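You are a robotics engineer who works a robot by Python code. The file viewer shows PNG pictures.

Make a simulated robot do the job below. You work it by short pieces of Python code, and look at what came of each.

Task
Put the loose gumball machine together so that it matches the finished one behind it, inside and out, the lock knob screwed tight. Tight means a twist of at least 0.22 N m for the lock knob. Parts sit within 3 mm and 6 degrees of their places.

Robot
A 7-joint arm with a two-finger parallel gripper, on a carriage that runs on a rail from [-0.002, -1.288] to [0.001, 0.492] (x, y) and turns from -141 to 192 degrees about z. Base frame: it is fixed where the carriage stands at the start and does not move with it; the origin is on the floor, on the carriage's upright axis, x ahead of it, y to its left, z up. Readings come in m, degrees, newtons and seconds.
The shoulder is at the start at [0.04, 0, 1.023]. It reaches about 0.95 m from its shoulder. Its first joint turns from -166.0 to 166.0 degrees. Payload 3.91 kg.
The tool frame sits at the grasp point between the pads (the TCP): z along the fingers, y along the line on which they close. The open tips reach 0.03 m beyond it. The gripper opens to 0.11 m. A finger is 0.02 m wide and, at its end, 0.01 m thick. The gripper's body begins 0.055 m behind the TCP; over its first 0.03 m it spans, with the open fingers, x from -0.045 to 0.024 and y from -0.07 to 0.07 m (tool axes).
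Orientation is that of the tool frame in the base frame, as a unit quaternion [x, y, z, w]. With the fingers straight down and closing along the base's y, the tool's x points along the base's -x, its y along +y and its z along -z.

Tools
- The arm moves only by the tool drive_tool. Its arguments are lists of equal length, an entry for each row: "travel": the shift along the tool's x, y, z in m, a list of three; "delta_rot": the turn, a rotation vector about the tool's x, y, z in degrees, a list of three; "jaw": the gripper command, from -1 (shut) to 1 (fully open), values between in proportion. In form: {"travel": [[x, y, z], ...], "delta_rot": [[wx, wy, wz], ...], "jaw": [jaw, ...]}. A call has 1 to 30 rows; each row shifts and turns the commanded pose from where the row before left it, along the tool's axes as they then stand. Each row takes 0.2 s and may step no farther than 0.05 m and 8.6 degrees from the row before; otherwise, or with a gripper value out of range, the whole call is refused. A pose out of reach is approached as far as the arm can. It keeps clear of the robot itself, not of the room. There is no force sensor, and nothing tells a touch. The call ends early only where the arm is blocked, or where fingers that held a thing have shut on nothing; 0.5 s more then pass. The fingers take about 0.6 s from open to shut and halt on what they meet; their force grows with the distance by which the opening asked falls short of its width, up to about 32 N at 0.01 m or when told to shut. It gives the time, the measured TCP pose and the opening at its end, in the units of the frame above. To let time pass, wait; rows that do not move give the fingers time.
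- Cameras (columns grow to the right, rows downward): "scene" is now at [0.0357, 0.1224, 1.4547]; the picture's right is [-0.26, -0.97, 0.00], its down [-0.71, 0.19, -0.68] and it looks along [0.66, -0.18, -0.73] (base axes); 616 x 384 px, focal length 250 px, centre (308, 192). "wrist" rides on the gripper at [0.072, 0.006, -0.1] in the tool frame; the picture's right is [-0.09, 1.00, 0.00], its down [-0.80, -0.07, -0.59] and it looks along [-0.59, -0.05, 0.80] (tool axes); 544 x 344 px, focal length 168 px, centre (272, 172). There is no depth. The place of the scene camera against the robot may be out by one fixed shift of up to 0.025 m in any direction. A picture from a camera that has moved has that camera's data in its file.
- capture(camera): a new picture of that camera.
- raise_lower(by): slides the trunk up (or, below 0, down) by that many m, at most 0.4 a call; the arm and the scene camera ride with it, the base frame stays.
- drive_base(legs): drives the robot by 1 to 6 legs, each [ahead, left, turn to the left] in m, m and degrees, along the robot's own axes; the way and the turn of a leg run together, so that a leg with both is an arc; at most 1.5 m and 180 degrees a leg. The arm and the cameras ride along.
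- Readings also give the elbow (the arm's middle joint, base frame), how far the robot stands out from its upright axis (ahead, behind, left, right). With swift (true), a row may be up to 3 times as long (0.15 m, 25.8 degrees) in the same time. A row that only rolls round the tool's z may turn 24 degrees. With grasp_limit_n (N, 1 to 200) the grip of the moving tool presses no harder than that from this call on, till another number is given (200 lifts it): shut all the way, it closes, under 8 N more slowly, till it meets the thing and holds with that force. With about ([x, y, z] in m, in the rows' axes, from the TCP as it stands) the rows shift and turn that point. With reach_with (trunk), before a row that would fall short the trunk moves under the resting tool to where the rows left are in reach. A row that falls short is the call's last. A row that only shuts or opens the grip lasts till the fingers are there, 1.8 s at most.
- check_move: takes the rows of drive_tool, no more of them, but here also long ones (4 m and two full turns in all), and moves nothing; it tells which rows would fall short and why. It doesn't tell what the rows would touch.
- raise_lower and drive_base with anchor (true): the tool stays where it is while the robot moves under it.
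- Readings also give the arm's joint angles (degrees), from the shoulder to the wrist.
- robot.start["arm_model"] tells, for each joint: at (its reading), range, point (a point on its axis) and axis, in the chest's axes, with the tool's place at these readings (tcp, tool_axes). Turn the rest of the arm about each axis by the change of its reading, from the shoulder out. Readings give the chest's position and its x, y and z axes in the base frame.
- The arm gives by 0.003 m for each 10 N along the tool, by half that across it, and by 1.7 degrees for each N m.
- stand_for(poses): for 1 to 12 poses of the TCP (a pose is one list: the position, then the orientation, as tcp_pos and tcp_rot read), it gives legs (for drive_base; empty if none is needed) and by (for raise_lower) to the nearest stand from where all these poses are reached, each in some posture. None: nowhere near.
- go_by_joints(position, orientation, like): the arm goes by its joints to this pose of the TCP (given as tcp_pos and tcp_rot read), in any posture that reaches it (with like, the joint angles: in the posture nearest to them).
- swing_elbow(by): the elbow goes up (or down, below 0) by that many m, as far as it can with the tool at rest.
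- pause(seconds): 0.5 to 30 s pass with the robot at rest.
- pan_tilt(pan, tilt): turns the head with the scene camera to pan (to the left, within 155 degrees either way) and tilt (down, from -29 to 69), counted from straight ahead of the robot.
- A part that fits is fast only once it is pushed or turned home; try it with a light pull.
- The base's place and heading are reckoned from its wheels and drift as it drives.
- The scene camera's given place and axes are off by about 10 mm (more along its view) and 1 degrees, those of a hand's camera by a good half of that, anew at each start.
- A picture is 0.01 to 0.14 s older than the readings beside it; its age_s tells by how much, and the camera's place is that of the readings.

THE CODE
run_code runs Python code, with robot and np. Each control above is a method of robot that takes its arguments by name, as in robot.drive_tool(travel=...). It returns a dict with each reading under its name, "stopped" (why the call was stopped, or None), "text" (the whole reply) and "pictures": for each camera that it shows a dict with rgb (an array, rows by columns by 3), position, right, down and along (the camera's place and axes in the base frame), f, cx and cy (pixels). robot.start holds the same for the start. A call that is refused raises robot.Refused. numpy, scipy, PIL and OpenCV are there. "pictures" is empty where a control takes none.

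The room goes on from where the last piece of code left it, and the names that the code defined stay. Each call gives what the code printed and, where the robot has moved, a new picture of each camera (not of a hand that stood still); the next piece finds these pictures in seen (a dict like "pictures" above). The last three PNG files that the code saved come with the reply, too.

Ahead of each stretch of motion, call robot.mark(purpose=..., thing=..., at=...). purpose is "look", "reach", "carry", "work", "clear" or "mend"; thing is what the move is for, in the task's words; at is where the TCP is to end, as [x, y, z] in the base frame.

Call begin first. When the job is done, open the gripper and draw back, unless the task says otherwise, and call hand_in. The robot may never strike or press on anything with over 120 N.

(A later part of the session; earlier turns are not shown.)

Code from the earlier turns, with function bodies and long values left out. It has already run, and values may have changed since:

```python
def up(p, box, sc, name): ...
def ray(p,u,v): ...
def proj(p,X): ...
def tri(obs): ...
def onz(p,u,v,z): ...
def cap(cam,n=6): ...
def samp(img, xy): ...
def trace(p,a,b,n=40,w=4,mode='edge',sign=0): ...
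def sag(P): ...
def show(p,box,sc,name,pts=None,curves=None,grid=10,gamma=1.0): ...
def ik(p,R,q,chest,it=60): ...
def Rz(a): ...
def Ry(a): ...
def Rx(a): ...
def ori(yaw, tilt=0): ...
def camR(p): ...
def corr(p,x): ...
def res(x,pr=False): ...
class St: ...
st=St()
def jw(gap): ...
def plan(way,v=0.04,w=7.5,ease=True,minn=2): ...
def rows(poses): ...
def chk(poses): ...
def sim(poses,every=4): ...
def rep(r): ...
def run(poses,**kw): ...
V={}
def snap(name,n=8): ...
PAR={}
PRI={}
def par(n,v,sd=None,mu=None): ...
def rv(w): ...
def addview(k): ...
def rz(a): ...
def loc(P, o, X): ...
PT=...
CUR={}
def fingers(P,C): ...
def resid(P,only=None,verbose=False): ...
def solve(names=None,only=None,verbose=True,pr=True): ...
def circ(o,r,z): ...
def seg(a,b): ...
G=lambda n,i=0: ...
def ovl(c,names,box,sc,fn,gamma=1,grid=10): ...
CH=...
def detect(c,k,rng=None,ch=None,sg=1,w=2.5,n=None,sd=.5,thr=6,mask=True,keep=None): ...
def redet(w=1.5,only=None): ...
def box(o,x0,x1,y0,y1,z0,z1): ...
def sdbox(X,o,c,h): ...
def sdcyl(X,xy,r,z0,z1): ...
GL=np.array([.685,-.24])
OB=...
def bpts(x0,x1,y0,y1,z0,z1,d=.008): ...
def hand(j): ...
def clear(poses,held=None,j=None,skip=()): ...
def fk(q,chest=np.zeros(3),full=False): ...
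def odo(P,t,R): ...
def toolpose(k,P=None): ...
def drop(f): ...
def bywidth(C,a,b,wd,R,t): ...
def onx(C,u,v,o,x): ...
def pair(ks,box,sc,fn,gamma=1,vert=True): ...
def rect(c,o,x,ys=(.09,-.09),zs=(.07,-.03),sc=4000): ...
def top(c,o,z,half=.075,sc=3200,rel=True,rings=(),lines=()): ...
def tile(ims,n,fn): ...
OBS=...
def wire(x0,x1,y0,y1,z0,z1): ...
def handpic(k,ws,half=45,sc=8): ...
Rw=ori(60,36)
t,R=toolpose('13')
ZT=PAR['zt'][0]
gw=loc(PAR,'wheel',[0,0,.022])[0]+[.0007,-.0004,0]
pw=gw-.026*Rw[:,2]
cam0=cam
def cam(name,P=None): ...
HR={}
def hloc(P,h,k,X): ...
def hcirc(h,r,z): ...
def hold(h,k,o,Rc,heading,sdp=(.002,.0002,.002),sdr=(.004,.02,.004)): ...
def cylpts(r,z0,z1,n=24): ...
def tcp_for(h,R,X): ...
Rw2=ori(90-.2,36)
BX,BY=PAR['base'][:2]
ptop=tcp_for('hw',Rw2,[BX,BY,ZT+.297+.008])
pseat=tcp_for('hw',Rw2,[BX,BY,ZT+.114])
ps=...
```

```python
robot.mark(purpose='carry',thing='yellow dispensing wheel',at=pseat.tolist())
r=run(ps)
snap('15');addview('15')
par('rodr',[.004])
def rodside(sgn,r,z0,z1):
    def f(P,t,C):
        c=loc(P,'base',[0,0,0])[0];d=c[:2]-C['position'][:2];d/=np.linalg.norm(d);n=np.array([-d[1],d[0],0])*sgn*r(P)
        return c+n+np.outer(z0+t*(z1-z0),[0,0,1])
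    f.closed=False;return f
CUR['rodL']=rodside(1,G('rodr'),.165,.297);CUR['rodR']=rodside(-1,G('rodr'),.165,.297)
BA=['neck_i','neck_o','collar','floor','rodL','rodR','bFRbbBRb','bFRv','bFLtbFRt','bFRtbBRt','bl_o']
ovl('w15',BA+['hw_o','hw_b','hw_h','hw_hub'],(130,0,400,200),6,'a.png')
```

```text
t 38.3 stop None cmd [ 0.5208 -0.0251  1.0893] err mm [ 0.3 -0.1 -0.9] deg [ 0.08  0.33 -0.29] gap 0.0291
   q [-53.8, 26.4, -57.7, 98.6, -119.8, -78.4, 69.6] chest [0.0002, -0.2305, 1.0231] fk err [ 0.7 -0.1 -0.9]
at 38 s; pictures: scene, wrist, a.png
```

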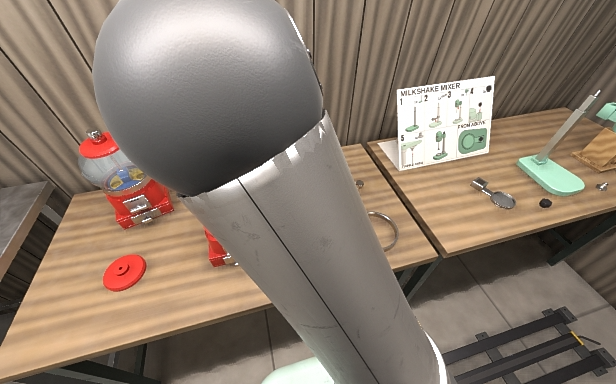

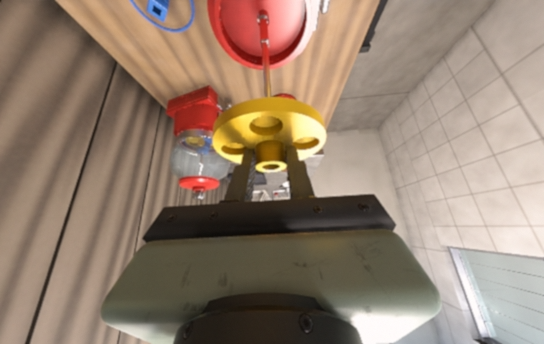

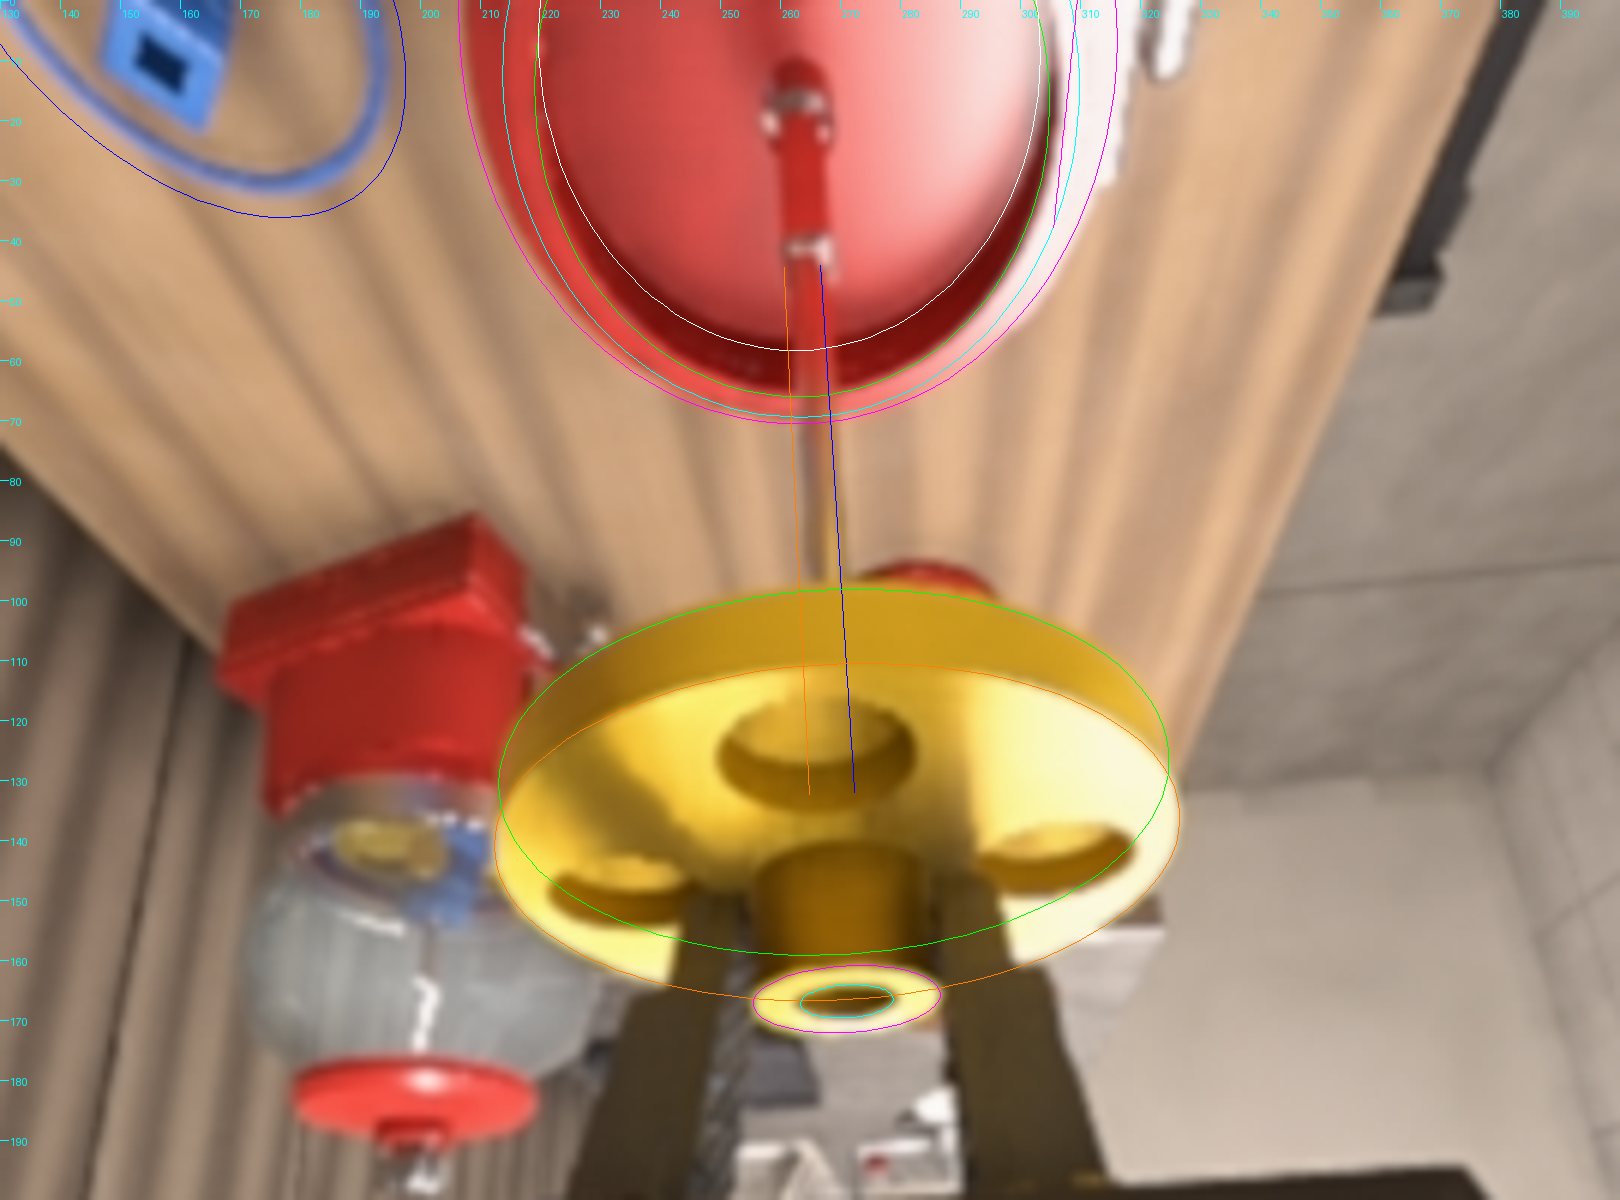

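```python
drop(lambda c,k:k=='bl_o')
away=lambda u,v:abs(u-265)>7
detect('w15','neck_i',(0,175),'R',-1,keep=away);detect('w15','collar',(-10,110),'red',keep=away);detect('w15','floor',(60,160),'R',1,keep=away,w=3);detect('w15','tfront',w=3,keep=lambda u,v:v<115)
detect('w15','hw_h',None,'lum',-1,mask=False);detect('w15','hw_hub',(90,270),'lum',mask=False);detect('w15','hw_o',(100,260),'lum',mask=False)
OBS+=[('w15','blue',(157,10.7),.5),('w15','rFRb',(209.3,85.3),.7)]
solve(verbose=False,pr=['XW','zt','base','hw','floor','neck','od','d15','fing','blue','bls'])
def off(h,k,z):
    X=hloc(PAR,h,k,[0,0,z])[0];t,R=toolpose(k);ax=hloc(PAR,h,k,[0,0,z+1])[0]-X
    print('part-rod mm',np.round((X-loc(PAR,'base',[0,0,0])[0])*1000,1),'axis deg',np.round(np.degrees(ax[:2]),2),'tool-cmd',np.round((t-V[k]['p'])*1000,1));return X-loc(PAR,'base',[0,0,0])[0]
off('hw','15',0)
```

```text
XW [ 0.0022  0.0021 -0.0239  0.0159 -0.0017 -0.0004  0.0004] +- [0.0003 0.0007 0.0006 0.0009 0.001  0.0008 0.0012]
zt [0.7426] +- [0.0008]
base [ 0.5206 -0.0092 -0.0033] +- [0.0003 0.0003 0.0021]
blue [0.6995 0.0035 0.6807] +- [0.001  0.0008 0.5   ]
bls [0.05   0.003  0.0367] +- [0.05   0.05   0.0015]
fing [-0.0032 -0.0668  0.0006] +- [0.0011 0.0336 0.0003]
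neck [0.0571 0.0634 0.1328] +- [0.0001 0.0003 0.0003]
floor [0.1128] +- [0.0005]
od [ 0.0005  0.0003 -0.0012] +- [0.0003 0.0006 0.0009]
hw [ 0.0157 -0.0001 -0.0417 -0.0039 -0.0046 -0.    ] +- [0.0005 0.0002 0.0008 0.0023 0.0039 0.004 ]
d15 [ 0.0007  0.0002  0.0005  0.0009 -0.001   0.0003] +- [0.0003 0.0004 0.0003 0.0011 0.001  0.0011]
part-rod mm [  0.6  -0.2 304.4] axis deg [ 0.01 -0.42] tool-cmd [ 0.2 -0.2 -0.6]
at 38 s; pictures: none, as the robot has not moved
```

```python
ZT=PAR['zt'][0];Rw2=ori(89.9,35.8)
p1=st.p+[-.0006,0,-.136]
r=run(plan([(st.p+[-.0006,0,-.012],Rw2,-1),(p1,Rw2,-1)],v=.018))
snap('16');addview('16')
ovl('w16',BA+['hw_o','hw_b','hw_h','hw_hub'],(130,30,400,220),6,'a.png')
```

```text
t 40.6 stop None cmd [ 0.5202 -0.0251  0.9533] err mm [-0.4  0.9 -2.3] deg [ 0.2  -0.16 -0.21] gap 0.0291
   q [-48.6, 36.7, -50.5, 108.2, -107.9, -69.9, 52.6] chest [0.0003, -0.2305, 1.023] fk err [ 0.1  0.5 -1.4]
at 41 s; pictures: scene, wrist, a.png
```

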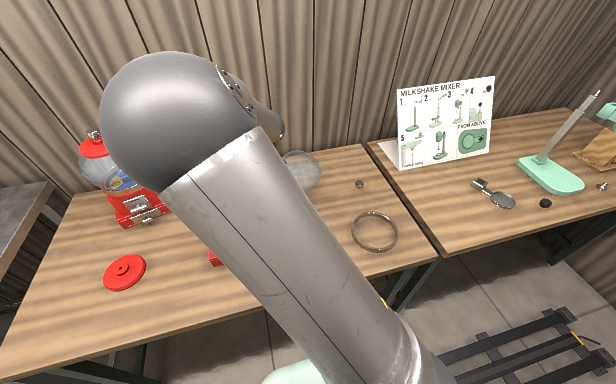

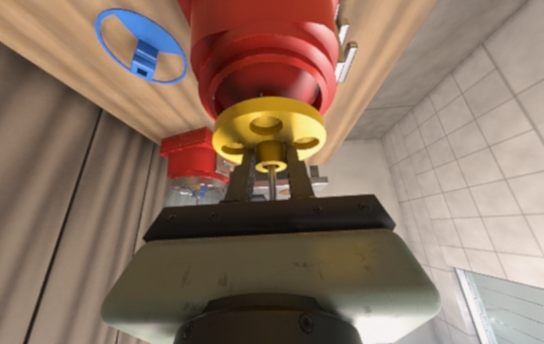

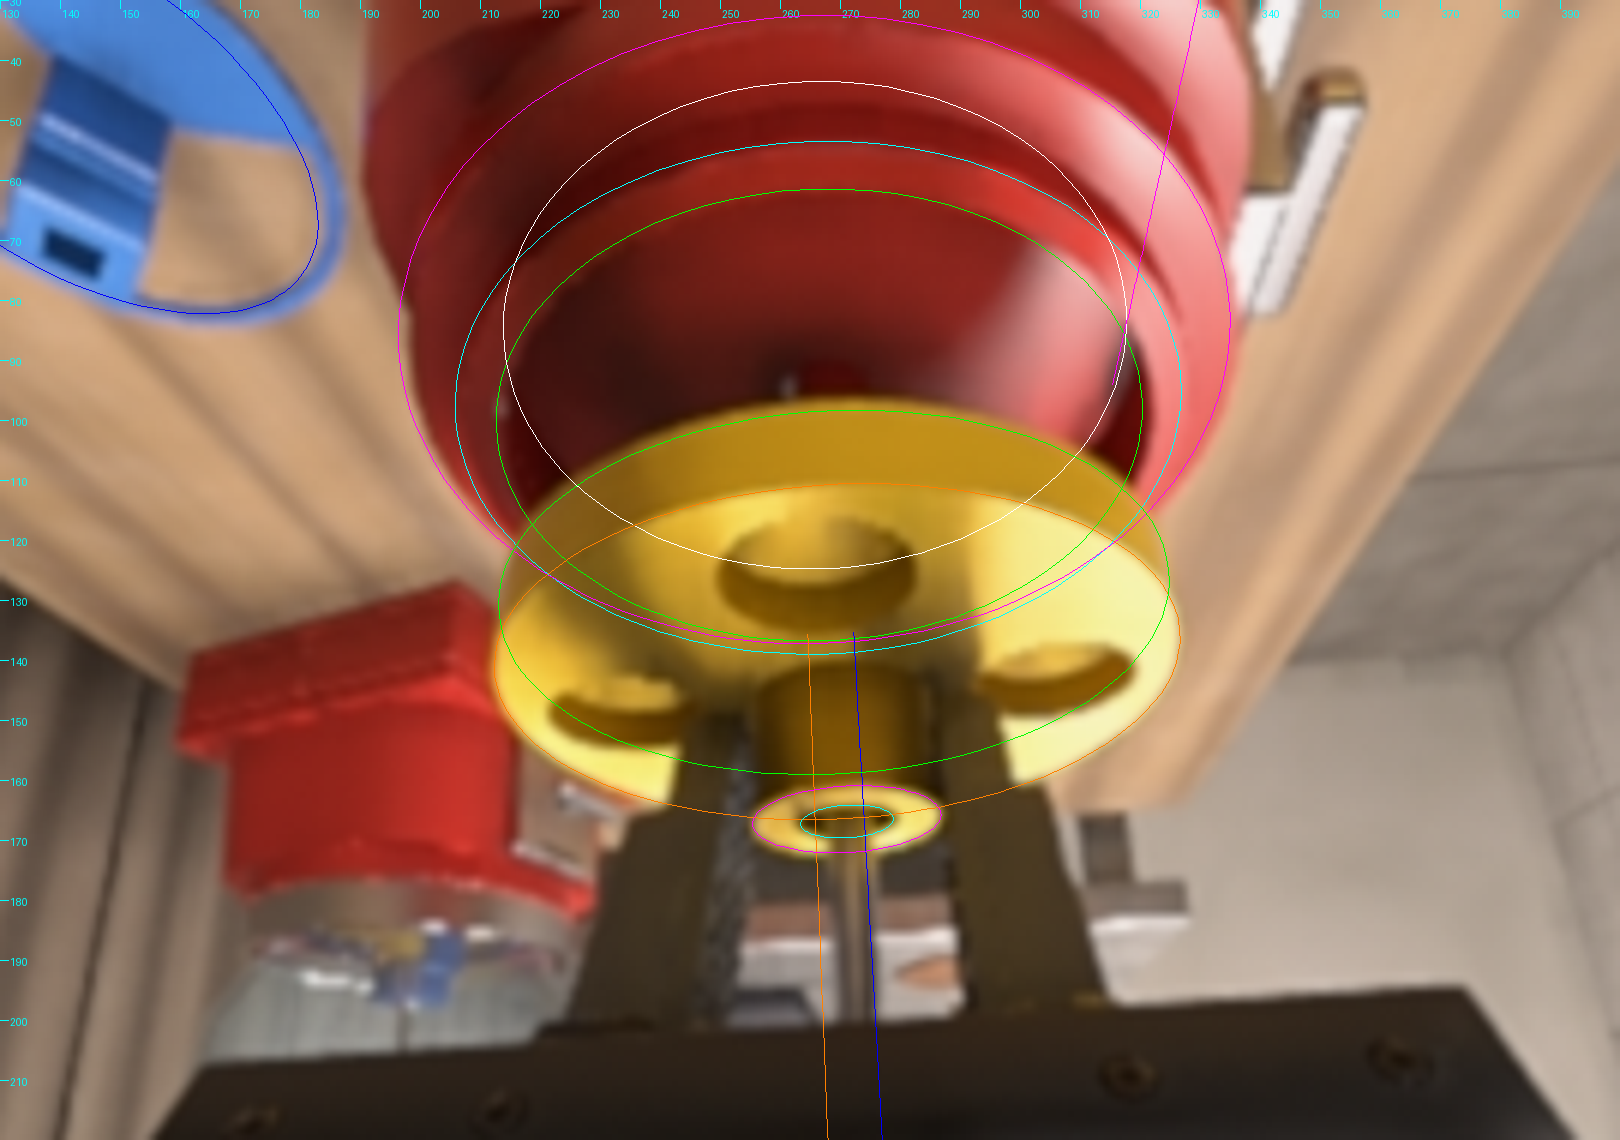

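```python
for k in V:
    if 'd'+k in PRI:PRI['d'+k][1][:3]=.0008
addview0=addview
def addview(k):
    addview0(k);PRI['d'+k][1][:3]=.0008
PAR['d16'][0]=.0014
nw=lambda u,v:v<108
detect('w16','neck_i',[(-20,20),(155,195)],'R',-1,keep=nw,sd=.7);detect('w16','neck_o',(200,320),'R',1,w=2);detect('w16','collar',(200,320),'R',1,w=2);detect('w16','tfront',w=3,keep=lambda u,v:v<130)
CUR['collar2']=CUR['collar'];detect('w16','collar2',[(0,35),(140,178)],'red',1,keep=lambda u,v:v<113)
solve(verbose=False,pr=['XW','zt','base','hw','floor','neck','collar','od','d15','d16','fing'])
resid(PAR,lambda c,k:c=='w16',True);print()
e=off('hw','16',0)
ovl('w16',BA+['collar2','hw_o','hw_h'],(185,25,355,205),8,'a.png')
```

```text
XW [ 0.0022  0.0019 -0.0238  0.0164 -0.0018  0.0004  0.    ] +- [0.0003 0.0008 0.0007 0.0009 0.0012 0.0009 0.0013]
zt [0.7422] +- [0.0009]
base [ 0.5203 -0.0094 -0.0039] +- [0.0003 0.0004 0.0022]
fing [-0.0029 -0.063   0.0006] +- [0.0012 0.0333 0.0003]
neck [0.0571 0.0636 0.1332] +- [0.0001 0.0002 0.0003]
collar [0.0726 0.125 ] +- [0.0001 0.0003]
floor [0.1132] +- [0.0005]
od [ 0.0006  0.0001 -0.0011] +- [0.0004 0.0006 0.001 ]
hw [ 0.0157 -0.0001 -0.0419 -0.0034 -0.0041 -0.    ] +- [0.0005 0.0002 0.0009 0.0023 0.0039 0.004 ]
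d15 [ 0.0009  0.0006  0.0006  0.0004 -0.0007 -0.    ] +- [0.0005 0.0006 0.0005 0.0011 0.001  0.0011]
d16 [ 0.0011 -0.0005  0.0001 -0.0002  0.0014 -0.0001] +- [0.0004 0.0005 0.0004 0.0011 0.001  0.0011]
w16 neck_i 7 m-0.42 s0.18 | w16 neck_o 29 m-0.02 s0.26 | w16 collar 13 m-0.01 s0.58 | w16 tfront 30 m-0.03 s0.40 | w16 collar2 8 m-0.31 s0.26 | 
part-rod mm [  0.3  -0.2 167.8] axis deg [-0.22 -0.26] tool-cmd [ 0.2 -0.1 -1.3]
at 41 s; pictures: a.png
```

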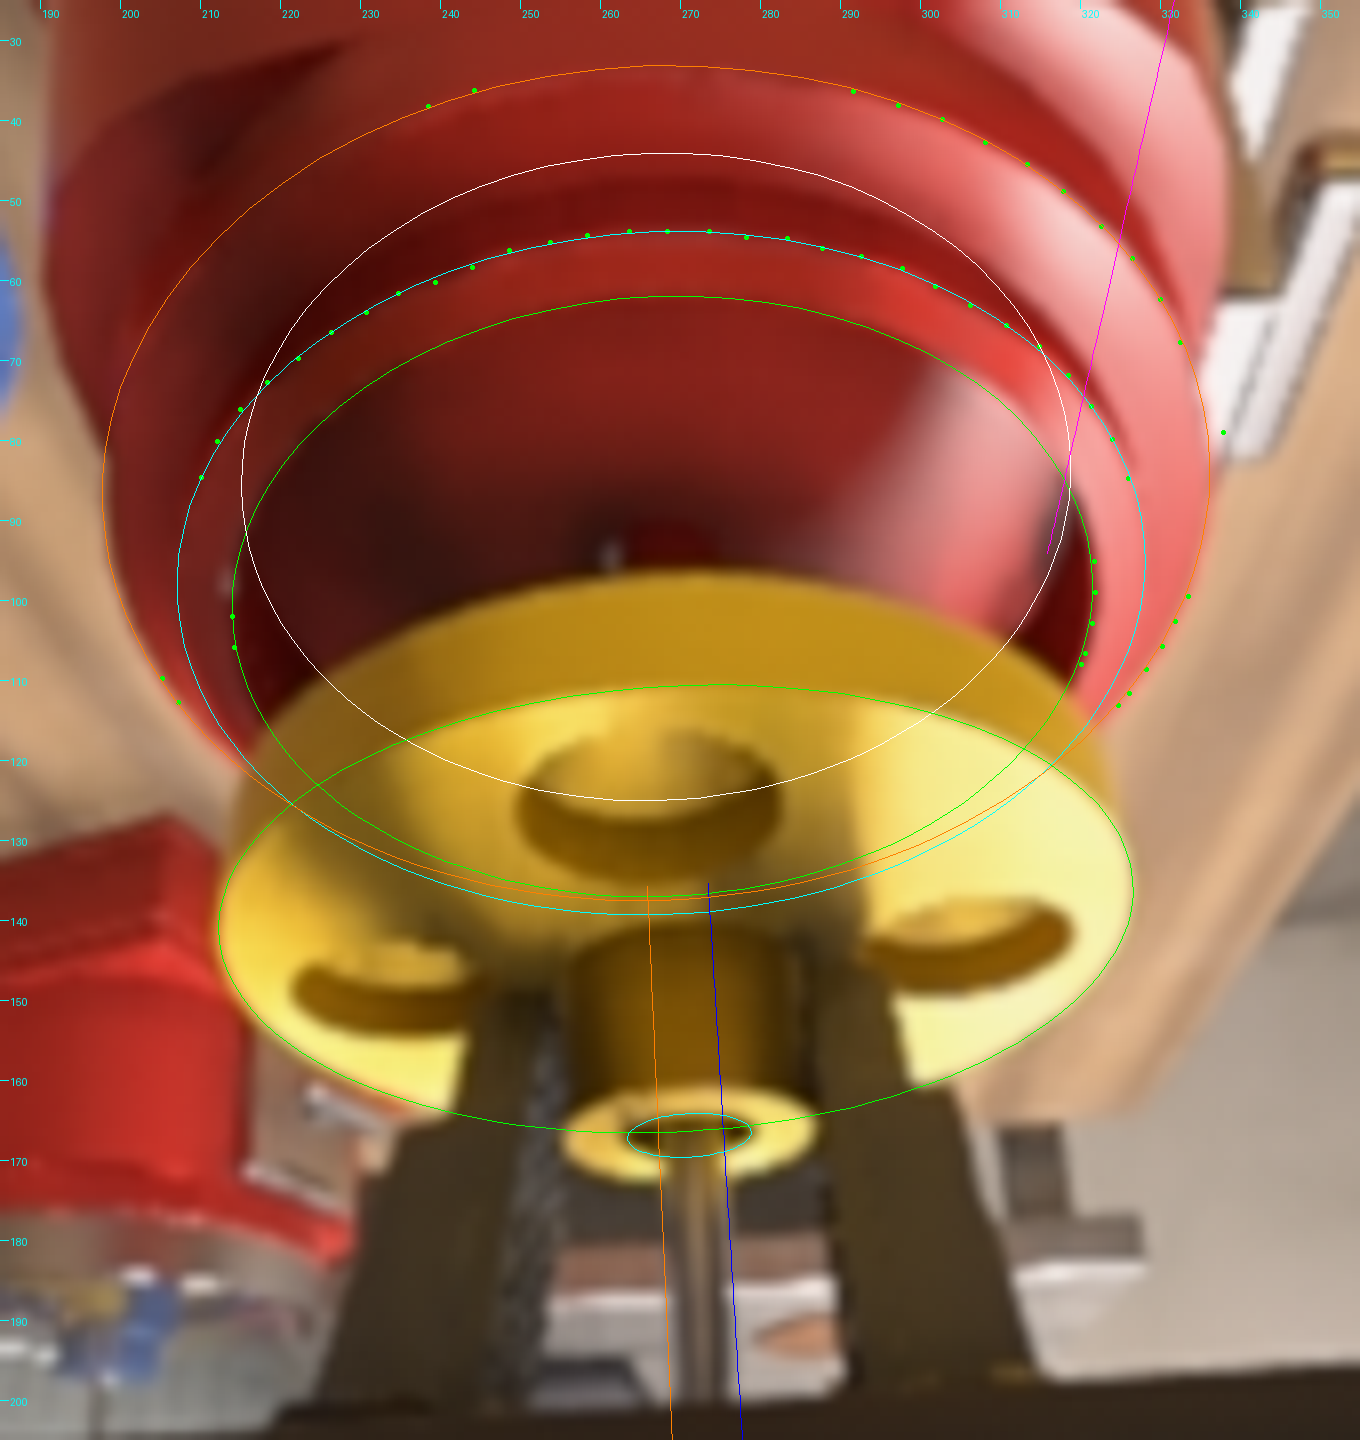

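```python
p2=st.p+[-.0004,0,-.0555]
r=run(plan([(st.p+[-.0004,0,-.004],Rw2,-1),(p2,Rw2,-1)],v=.008))
snap('17');addview('17')
ovl('w17',BA+['hw_o','hw_h'],(180,70,360,205),8,'a.png')
```

```text
t 42.8 stop None cmd [ 0.5198 -0.0251  0.8978] err mm [-0.5  0.2 -1. ] deg [ 0.17 -0.13 -0.28] gap 0.0291
   q [-45.7, 41.9, -46.4, 109.7, -102.6, -67.3, 46.5] chest [0.0003, -0.2303, 1.023] fk err [ 0.5  1.  -1. ]
at 43 s; pictures: scene, wrist, a.png
```

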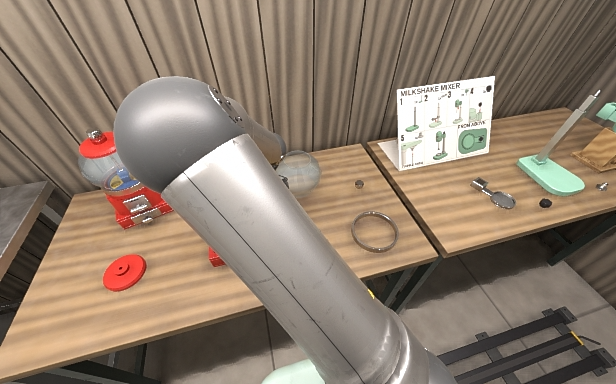

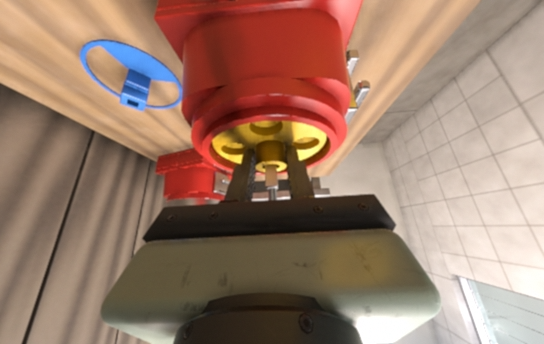

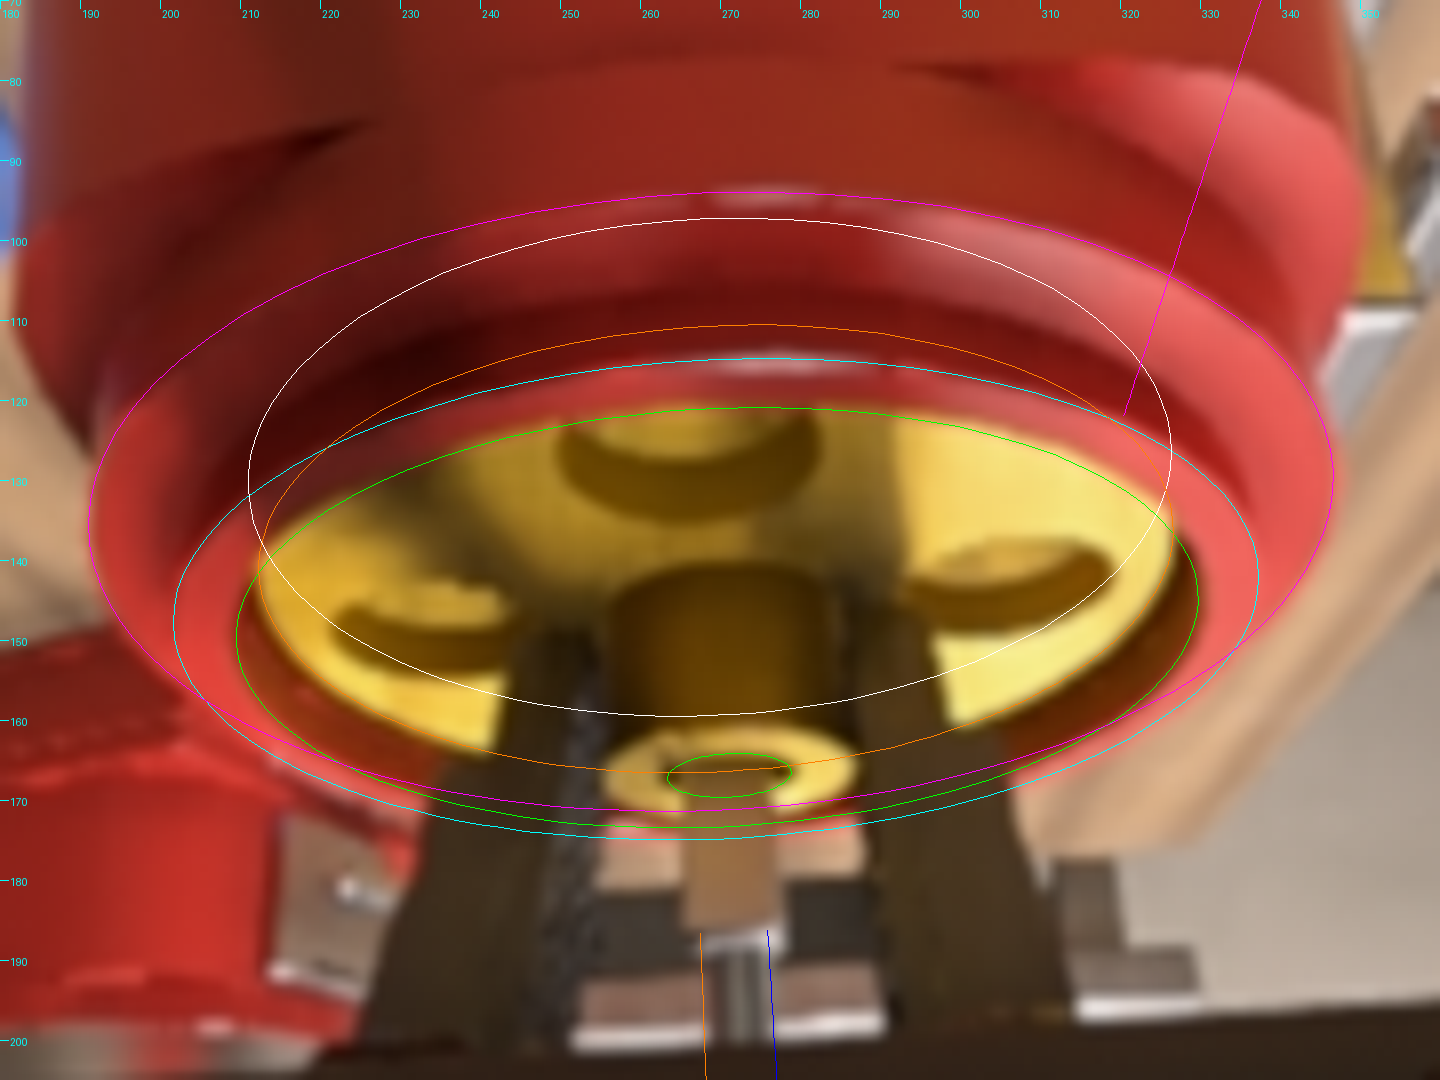

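```python
robot.mark(purpose='work',thing='yellow dispensing wheel',at=(p2+[0,0,-.004]).tolist())
r=run(plan([(p2+[0,0,-.004],Rw2,-1)],v=.002,ease=False))
snap('18');addview('18')
pair(['w17','w18'],(180,100,360,205),8,'a.png')
```

```text
t 43.5 stop None cmd [ 0.5198 -0.0251  0.8938] err mm [-0.3  0.2  2.7] deg [ 0.28  0.12 -0.29] gap 0.0291
   q [-45.5, 42.1, -46.3, 109.5, -102.7, -67.5, 46.6] chest [-0.0001, -0.2303, 1.0232] fk err [0.6 0.6 2.2]
at 44 s; pictures: scene, wrist, a.png
```

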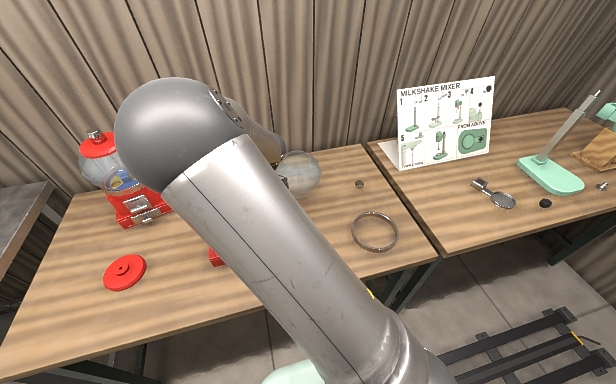

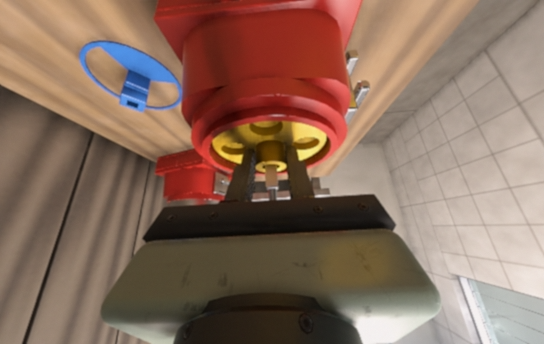

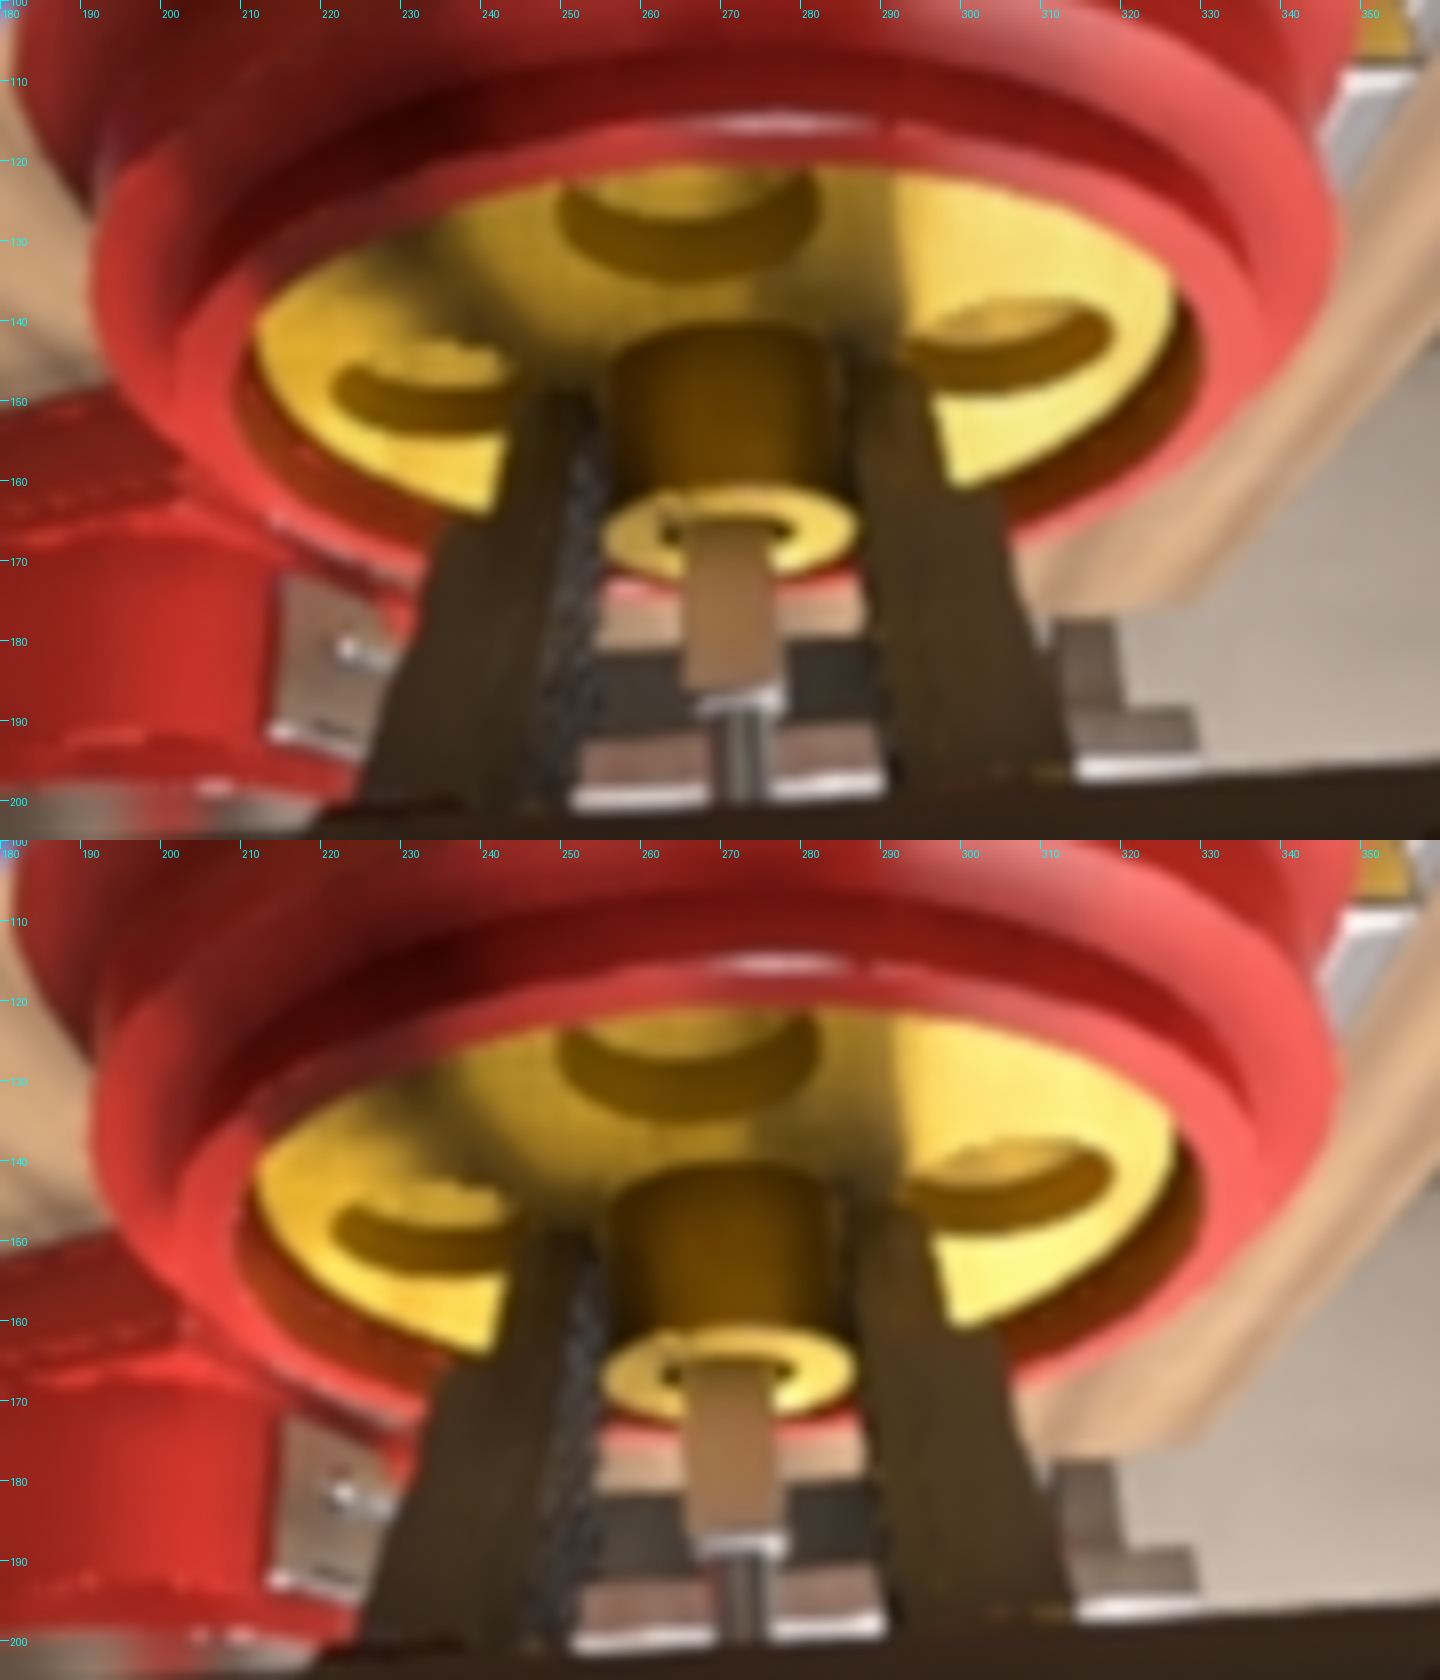

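```python
nf=lambda u,v:(v<135)|(abs(u-270)>42)
detect('w17','neck_i',(200,340),'red',-1,keep=nf,mask=False);detect('w17','collar2',[(-10,30),(150,195)],'red',1,mask=False);detect('w17','neck_o',(200,320),'R',1,w=2);detect('w17','tfront',w=3,keep=lambda u,v:v<140)
par('blh',[.0135,.006,.020]);PAR['blue'][2]=np.radians(39);PAR['bls'][:2]=[.0545,.003];PAR['bli'][:]=.0495
def sq(o,h,z):
    def f(P,t,C=None):
        c,s_=np.cos(t),np.sin(t);m=np.maximum(abs(c),abs(s_));X=np.stack([h(P)*c/m,h(P)*s_/m,np.full(len(t),z(P))],1)
        return hloc(P,o,C['key'],X) if o in HR else loc(P,o,X)
    f.closed=True;return f
CUR.update(bl_top=sq('blue',G('blh',0),G('bls',2)),bl_hole=sq('blue',G('blh',1),G('bls',2)),bl_bot=sq('blue',G('blh',0),G('blh',2)))
BL=['bl_o','bl_i','bl_top','bl_hole','bl_bot']
ovl('w17',BL,(72,32,190,118),12,'a.png',grid=5);ovl('w16',BL,(88,0,196,92),12,'b.png',grid=5);ovl('w3',BL,(445,0,544,92),10,'c.png',grid=5)
```

```text
at 44 s; pictures: a.png, b.png, c.png
```

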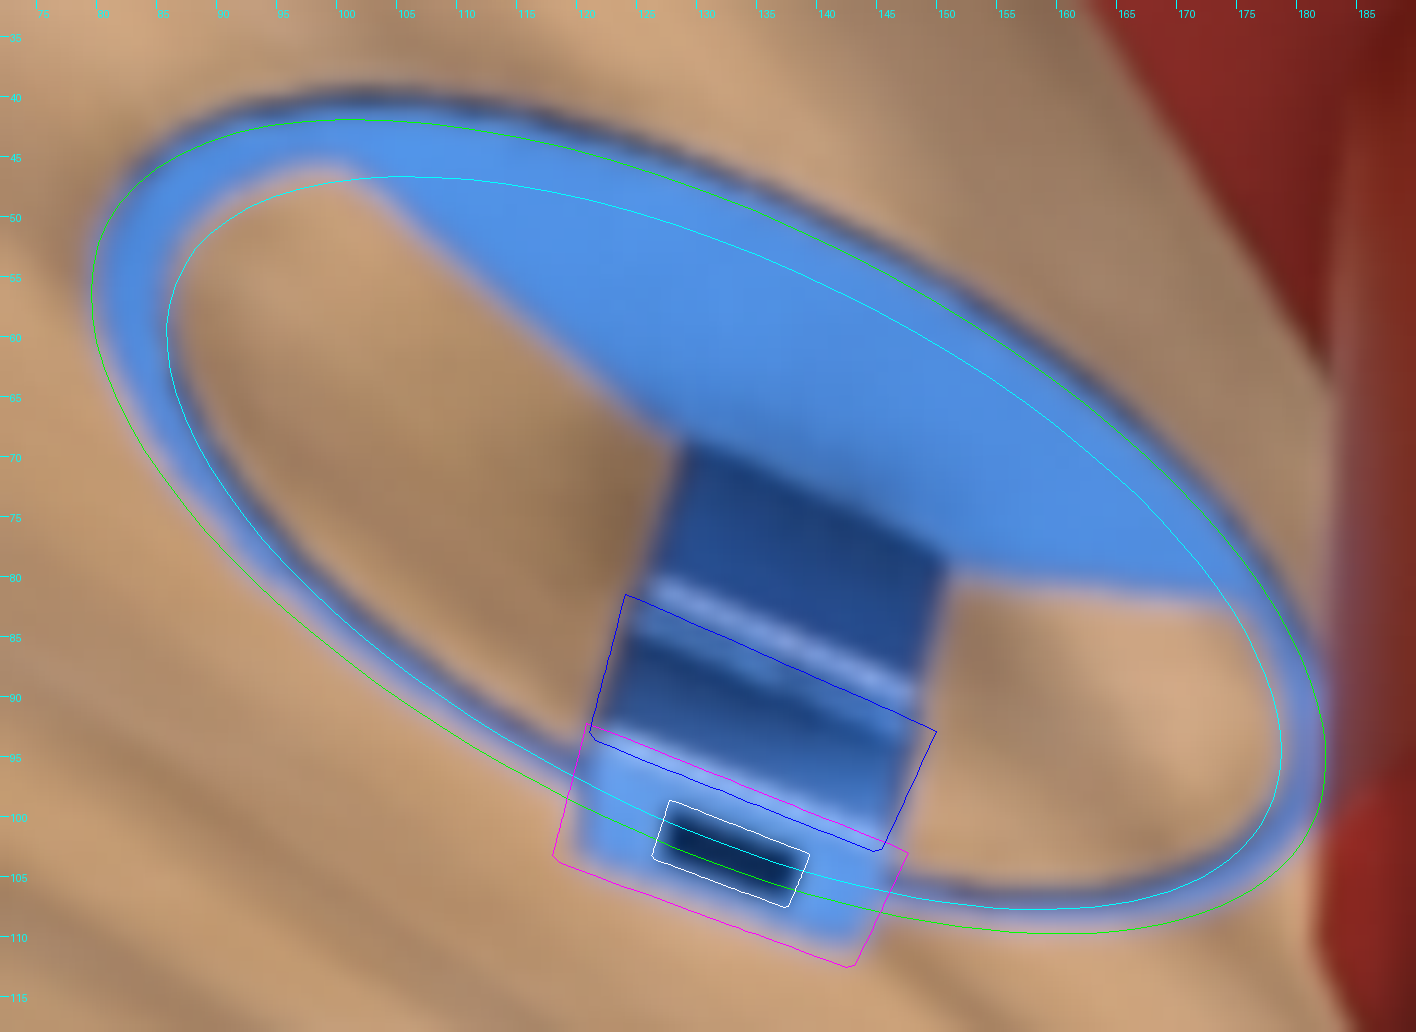

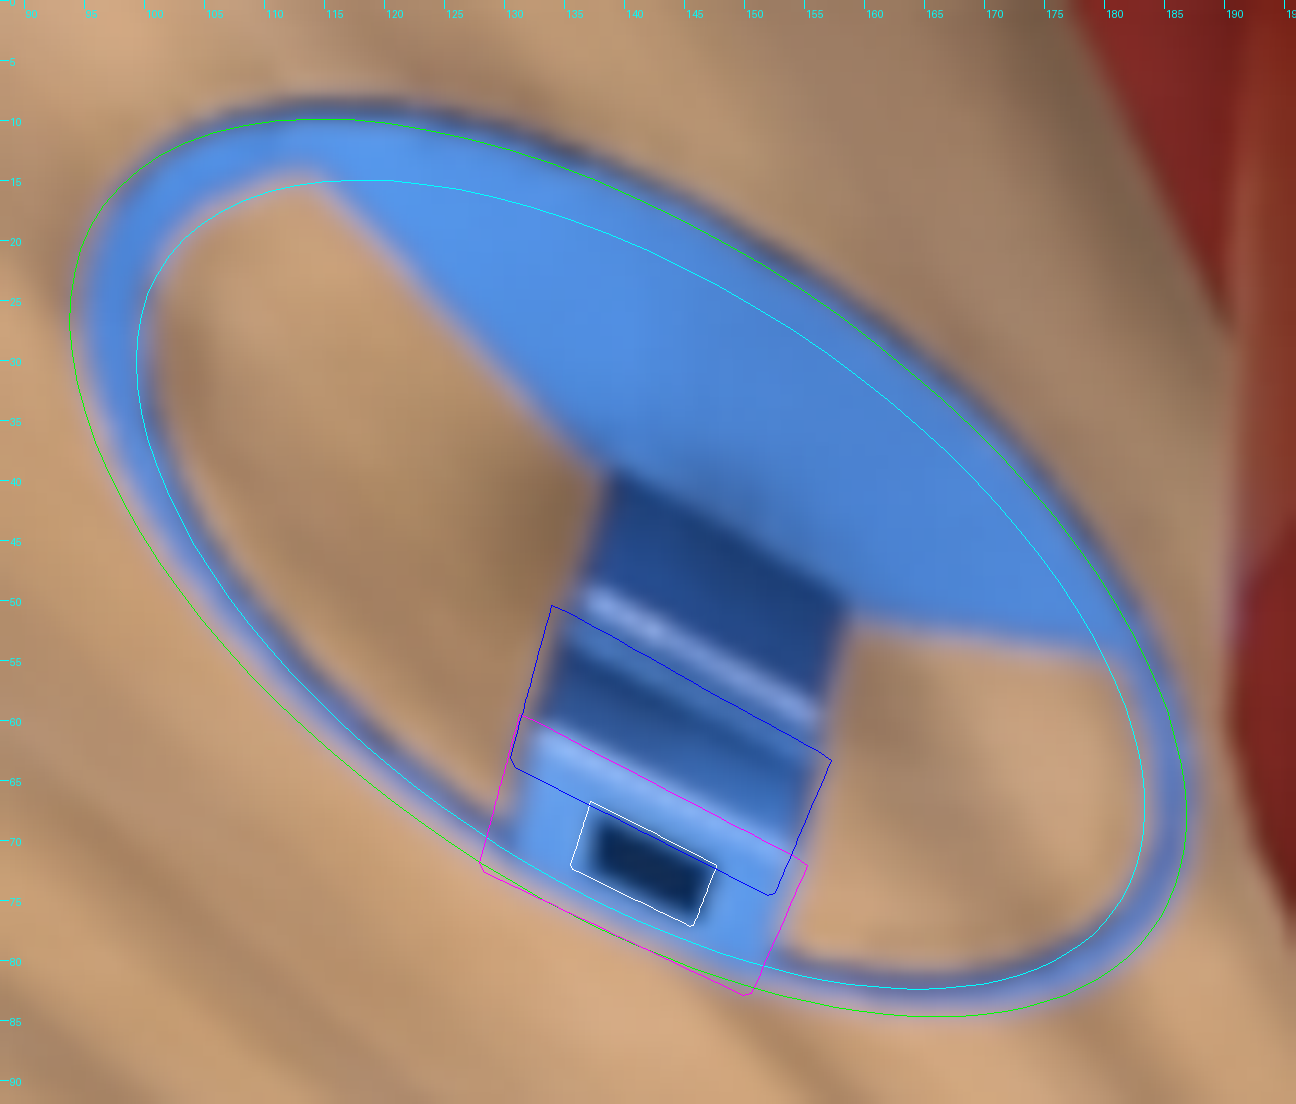

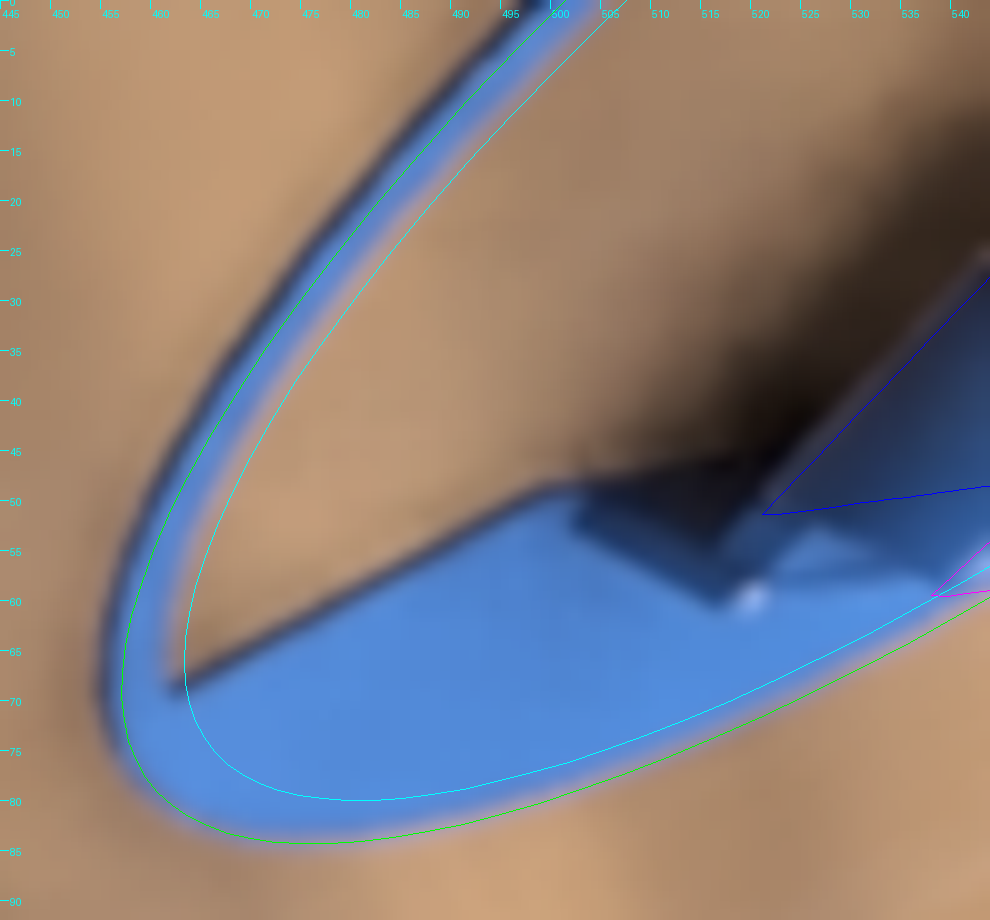

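```python
PAR['blh'][:2]=[.012,.0055];PAR['bls'][1]=.002
CH['B']=np.array([0,0,1.])
for c in('w15','w16','w17'):
    detect(c,'bl_hole',[(-30,30),(60,120),(150,210),(240,300)],'B',-1,w=2,n=12);detect(c,'bl_top',[(55,125),(145,215),(240,300)],'B',1,w=2)
    hc=proj(cam(c),PT['blue'](PAR))[0];detect(c,'bl_o',None,'B',1,w=2,keep=lambda u,v,hc=hc:(np.hypot(u-hc[0],v-hc[1])>17)&((u<179)|(v<85)))
detect('w3','bl_o',None,'B',1,w=2.5);detect('w2','bl_o',(160,270),'B',1,w=2)
solve(verbose=False,pr=['XW','zt','base','blue','bls','blh','neck','od','d15','d16','d17','fing']);off('hw','17',0)
print(tri([(cam('s0'),360.2,148.2),(cam('s6'),297.2,159.3),(cam('w1'),268,187)]))
par('globe',[.69,-.245,0]);par('gls',[.045,.135]);CUR['gl_top']=circ('globe',G('gls',0),G('gls',1))
X=tri([(cam('s0'),360.2,148.2),(cam('s6'),297.2,159.3),(cam('w1'),268,187)])[0];PAR['globe'][:2]=X[:2];GL[:]=X[:2]
def prof(c,o,u,v):
    O,d=ray(cam(c),u,v);a=loc(PAR,o,[0,0,0])[0];l=((a-O)[:2]@d[:2])/(d[:2]@d[:2]);X=O+l*d-a;return round(float(np.hypot(X[0],X[1])),4),round(float(X[2]),4)
print([prof('w13','globe',*uv) for uv in[(92,162),(87,171),(64,185),(54.5,202),(58,224),(82,239),(81.5,246),(172,172),(173,180),(179,196),(181,205)]])
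```

```text
XW [ 0.0022  0.002  -0.0237  0.0172 -0.0023  0.001  -0.    ] +- [0.0003 0.0008 0.0006 0.0008 0.0012 0.0008 0.0012]
zt [0.742] +- [0.0009]
base [ 0.5201 -0.0094 -0.0046] +- [0.0003 0.0003 0.0022]
blue [0.6989 0.0034 0.7244] +- [0.0005 0.0005 0.0215]
bls [0.0551 0.0028 0.0361] +- [0.0001 0.0003 0.0003]
fing [-0.0028 -0.0631  0.0006] +- [0.0012 0.0333 0.0003]
neck [0.0572 0.0635 0.1333] +- [0.0001 0.0001 0.0002]
od [ 0.0006 -0.0002 -0.0006] +- [0.0004 0.0006 0.0009]
d15 [ 0.001   0.0009  0.0005  0.0005 -0.0001 -0.0005] +- [0.0004 0.0005 0.0004 0.0011 0.0009 0.001 ]
d16 [ 0.0009 -0.0008  0.0004 -0.0009  0.0007 -0.001 ] +- [0.0003 0.0004 0.0003 0.001  0.0007 0.001 ]
d17 [ 0.0001 -0.      0.0001  0.0001  0.0011  0.0002] +- [0.0003 0.0004 0.0003 0.001  0.0007 0.001 ]
blh [0.0129 0.0055 0.02  ] +- [0.0001 0.0001 0.05  ]
part-rod mm [ -0.    0.5 113.1] axis deg [-0.21 -0.2 ] tool-cmd [ 0.1  0.4 -0.7]
(array([ 0.695 , -0.2458,  0.8689]), [array([-0.1,  0. ]), array([-0.1,  0.3]), array([-0.1,  0.4])])
[(0.063, -0.0057), (0.0654, 0.0111), (0.0838, 0.0385), (0.0869, 0.0642), (0.077, 0.0945), (0.049, 0.1166), (0.0475, 0.1265), (0.0571, -0.0088), (0.0609, 0.0088), (0.0756, 0.0427), (0.0812, 0.0614)]
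at 44 s; pictures: none, as the robot has not moved
```

```python
ZT=PAR['zt'][0]
OB['globe']=lambda X:np.maximum(np.linalg.norm(X-np.r_[GL,ZT+.06],axis=1)-.085,X[:,2]-ZT-.128)
OB['body']=lambda X:np.minimum(sdcyl(X,PAR['base'],.073,0,.125),np.maximum(sdbox(X,'base',[0,0,0],[.035,.035,1])-.038,X[:,2]-ZT-.106))
OB['wheel']=lambda X:sdcyl(X,PAR['base'],.0153,0,.146)
OB['blue']=lambda X:np.minimum(sdbox(X,'blue',[-.004,0,.018],[.017,.0125,.018]),sdcyl(X,PAR['blue'],.055,0,.003))
for hd in(42,45,48):
    Rb=ori(hd,35);pb=loc(PAR,'blue',[.002,0,.028])[0]-.03*Rb[:,2];print(hd,pb);clear([(pb,Rb,jw(.045))])
Rb=ori(46,35);pb=loc(PAR,'blue',[.002,0,.028])[0]-.03*Rb[:,2]
prel=p2+[0,0,-.0003];J=jw(.05)
ps=[(prel,Rw2,-1),(prel,Rw2,J)]
sv=(st.p,st.R,st.jaw);st.p,st.R,st.jaw=ps[-1]
ps+=plan([((.522,-.055,.925),ori(87,36),J),((.60,-.06,.925),ori(70,35),J),((.68,-.02,.87),ori(50,35),J),(pb+[0,-.002,.03],Rb,J)])
st.p,st.R,st.jaw=sv
full=ps+[(pb,Rb,J)]
clear(full[1:]);sim(full,2);print(chk(full))
```

```text
42 [ 0.6876 -0.0068  0.7946]
1 rows; {'table/hand': (22, 0), 'plinth/hand': (35, 0), 'body/hand': (0, 0), 'body/wrist': (17, 0), 'neck/hand': (6, 0), 'neck/wrist': (17, 0), 'neck/arm': (39, 0), 'rod/arm': (-9, 0), 'blue/hand': (10, 0)}
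45 [ 0.6882 -0.0074  0.7946]
1 rows; {'table/hand': (22, 0), 'plinth/hand': (35, 0), 'body/hand': (2, 0), 'body/wrist': (21, 0), 'neck/hand': (9, 0), 'neck/wrist': (21, 0), 'rod/arm': (-6, 0), 'blue/hand': (9, 0)}
48 [ 0.6889 -0.0081  0.7946]
1 rows; {'table/hand': (22, 0), 'plinth/hand': (36, 0), 'body/hand': (5, 0), 'body/wrist': (23, 0), 'neck/hand': (12, 0), 'neck/wrist': (25, 0), 'rod/arm': (-3, 0), 'blue/hand': (8, 0)}
11 rows; {'body/hand': (0, 0), 'neck/hand': (10, 10), 'coin/hand': (38, 0), 'rod/hand': (7, 0), 'wheel/hand': (9, 0), 'rod/arm': (-6, 10), 'blue/hand': (11, 10), 'table/hand': (22, 10), 'plinth/hand': (35, 10), 'body/wrist': (22, 10), 'neck/wrist': (23, 10)}
0 [ 0.52  -0.025  0.897] [ -46.   42.  -46.  110. -103.  -68.   46.] e0.000 elb [ 0.25 -0.05  1.29] wr [ 0.52 -0.15  1.06]
2 [ 0.52  -0.04   0.911] [ -45.   40.  -48.  110. -104.  -68.   47.] e0.000 elb [ 0.25 -0.06  1.3 ] wr [ 0.52 -0.16  1.08]
4 [ 0.552 -0.059  0.925] [ -44.   41.  -50.  108. -102.  -66.   55.] e0.000 elb [ 0.25 -0.07  1.3 ] wr [ 0.53 -0.18  1.09]
6 [ 0.626 -0.054  0.919] [-42.  47. -50.  98. -97. -62.  70.] e0.000 elb [ 0.28 -0.05  1.26] wr [ 0.58 -0.16  1.09]
8 [ 0.68 -0.02  0.87] [-43.  56. -48.  90. -89. -52.  84.] e0.000 elb [ 0.3  -0.03  1.22] wr [ 0.6  -0.11  1.04]
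10 [ 0.688 -0.01   0.825] [-43.  61. -46.  88. -84. -48.  84.] e0.000 elb [ 0.31 -0.02  1.19] wr [ 0.61 -0.09  0.99]
11 [ 0.688 -0.008  0.795] [-42.  63. -44.  88. -81. -47.  82.] e0.000 elb [ 0.32 -0.02  1.17] wr [ 0.61 -0.09  0.96]
every row is in reach
at 44 s; pictures: scene, wrist
```

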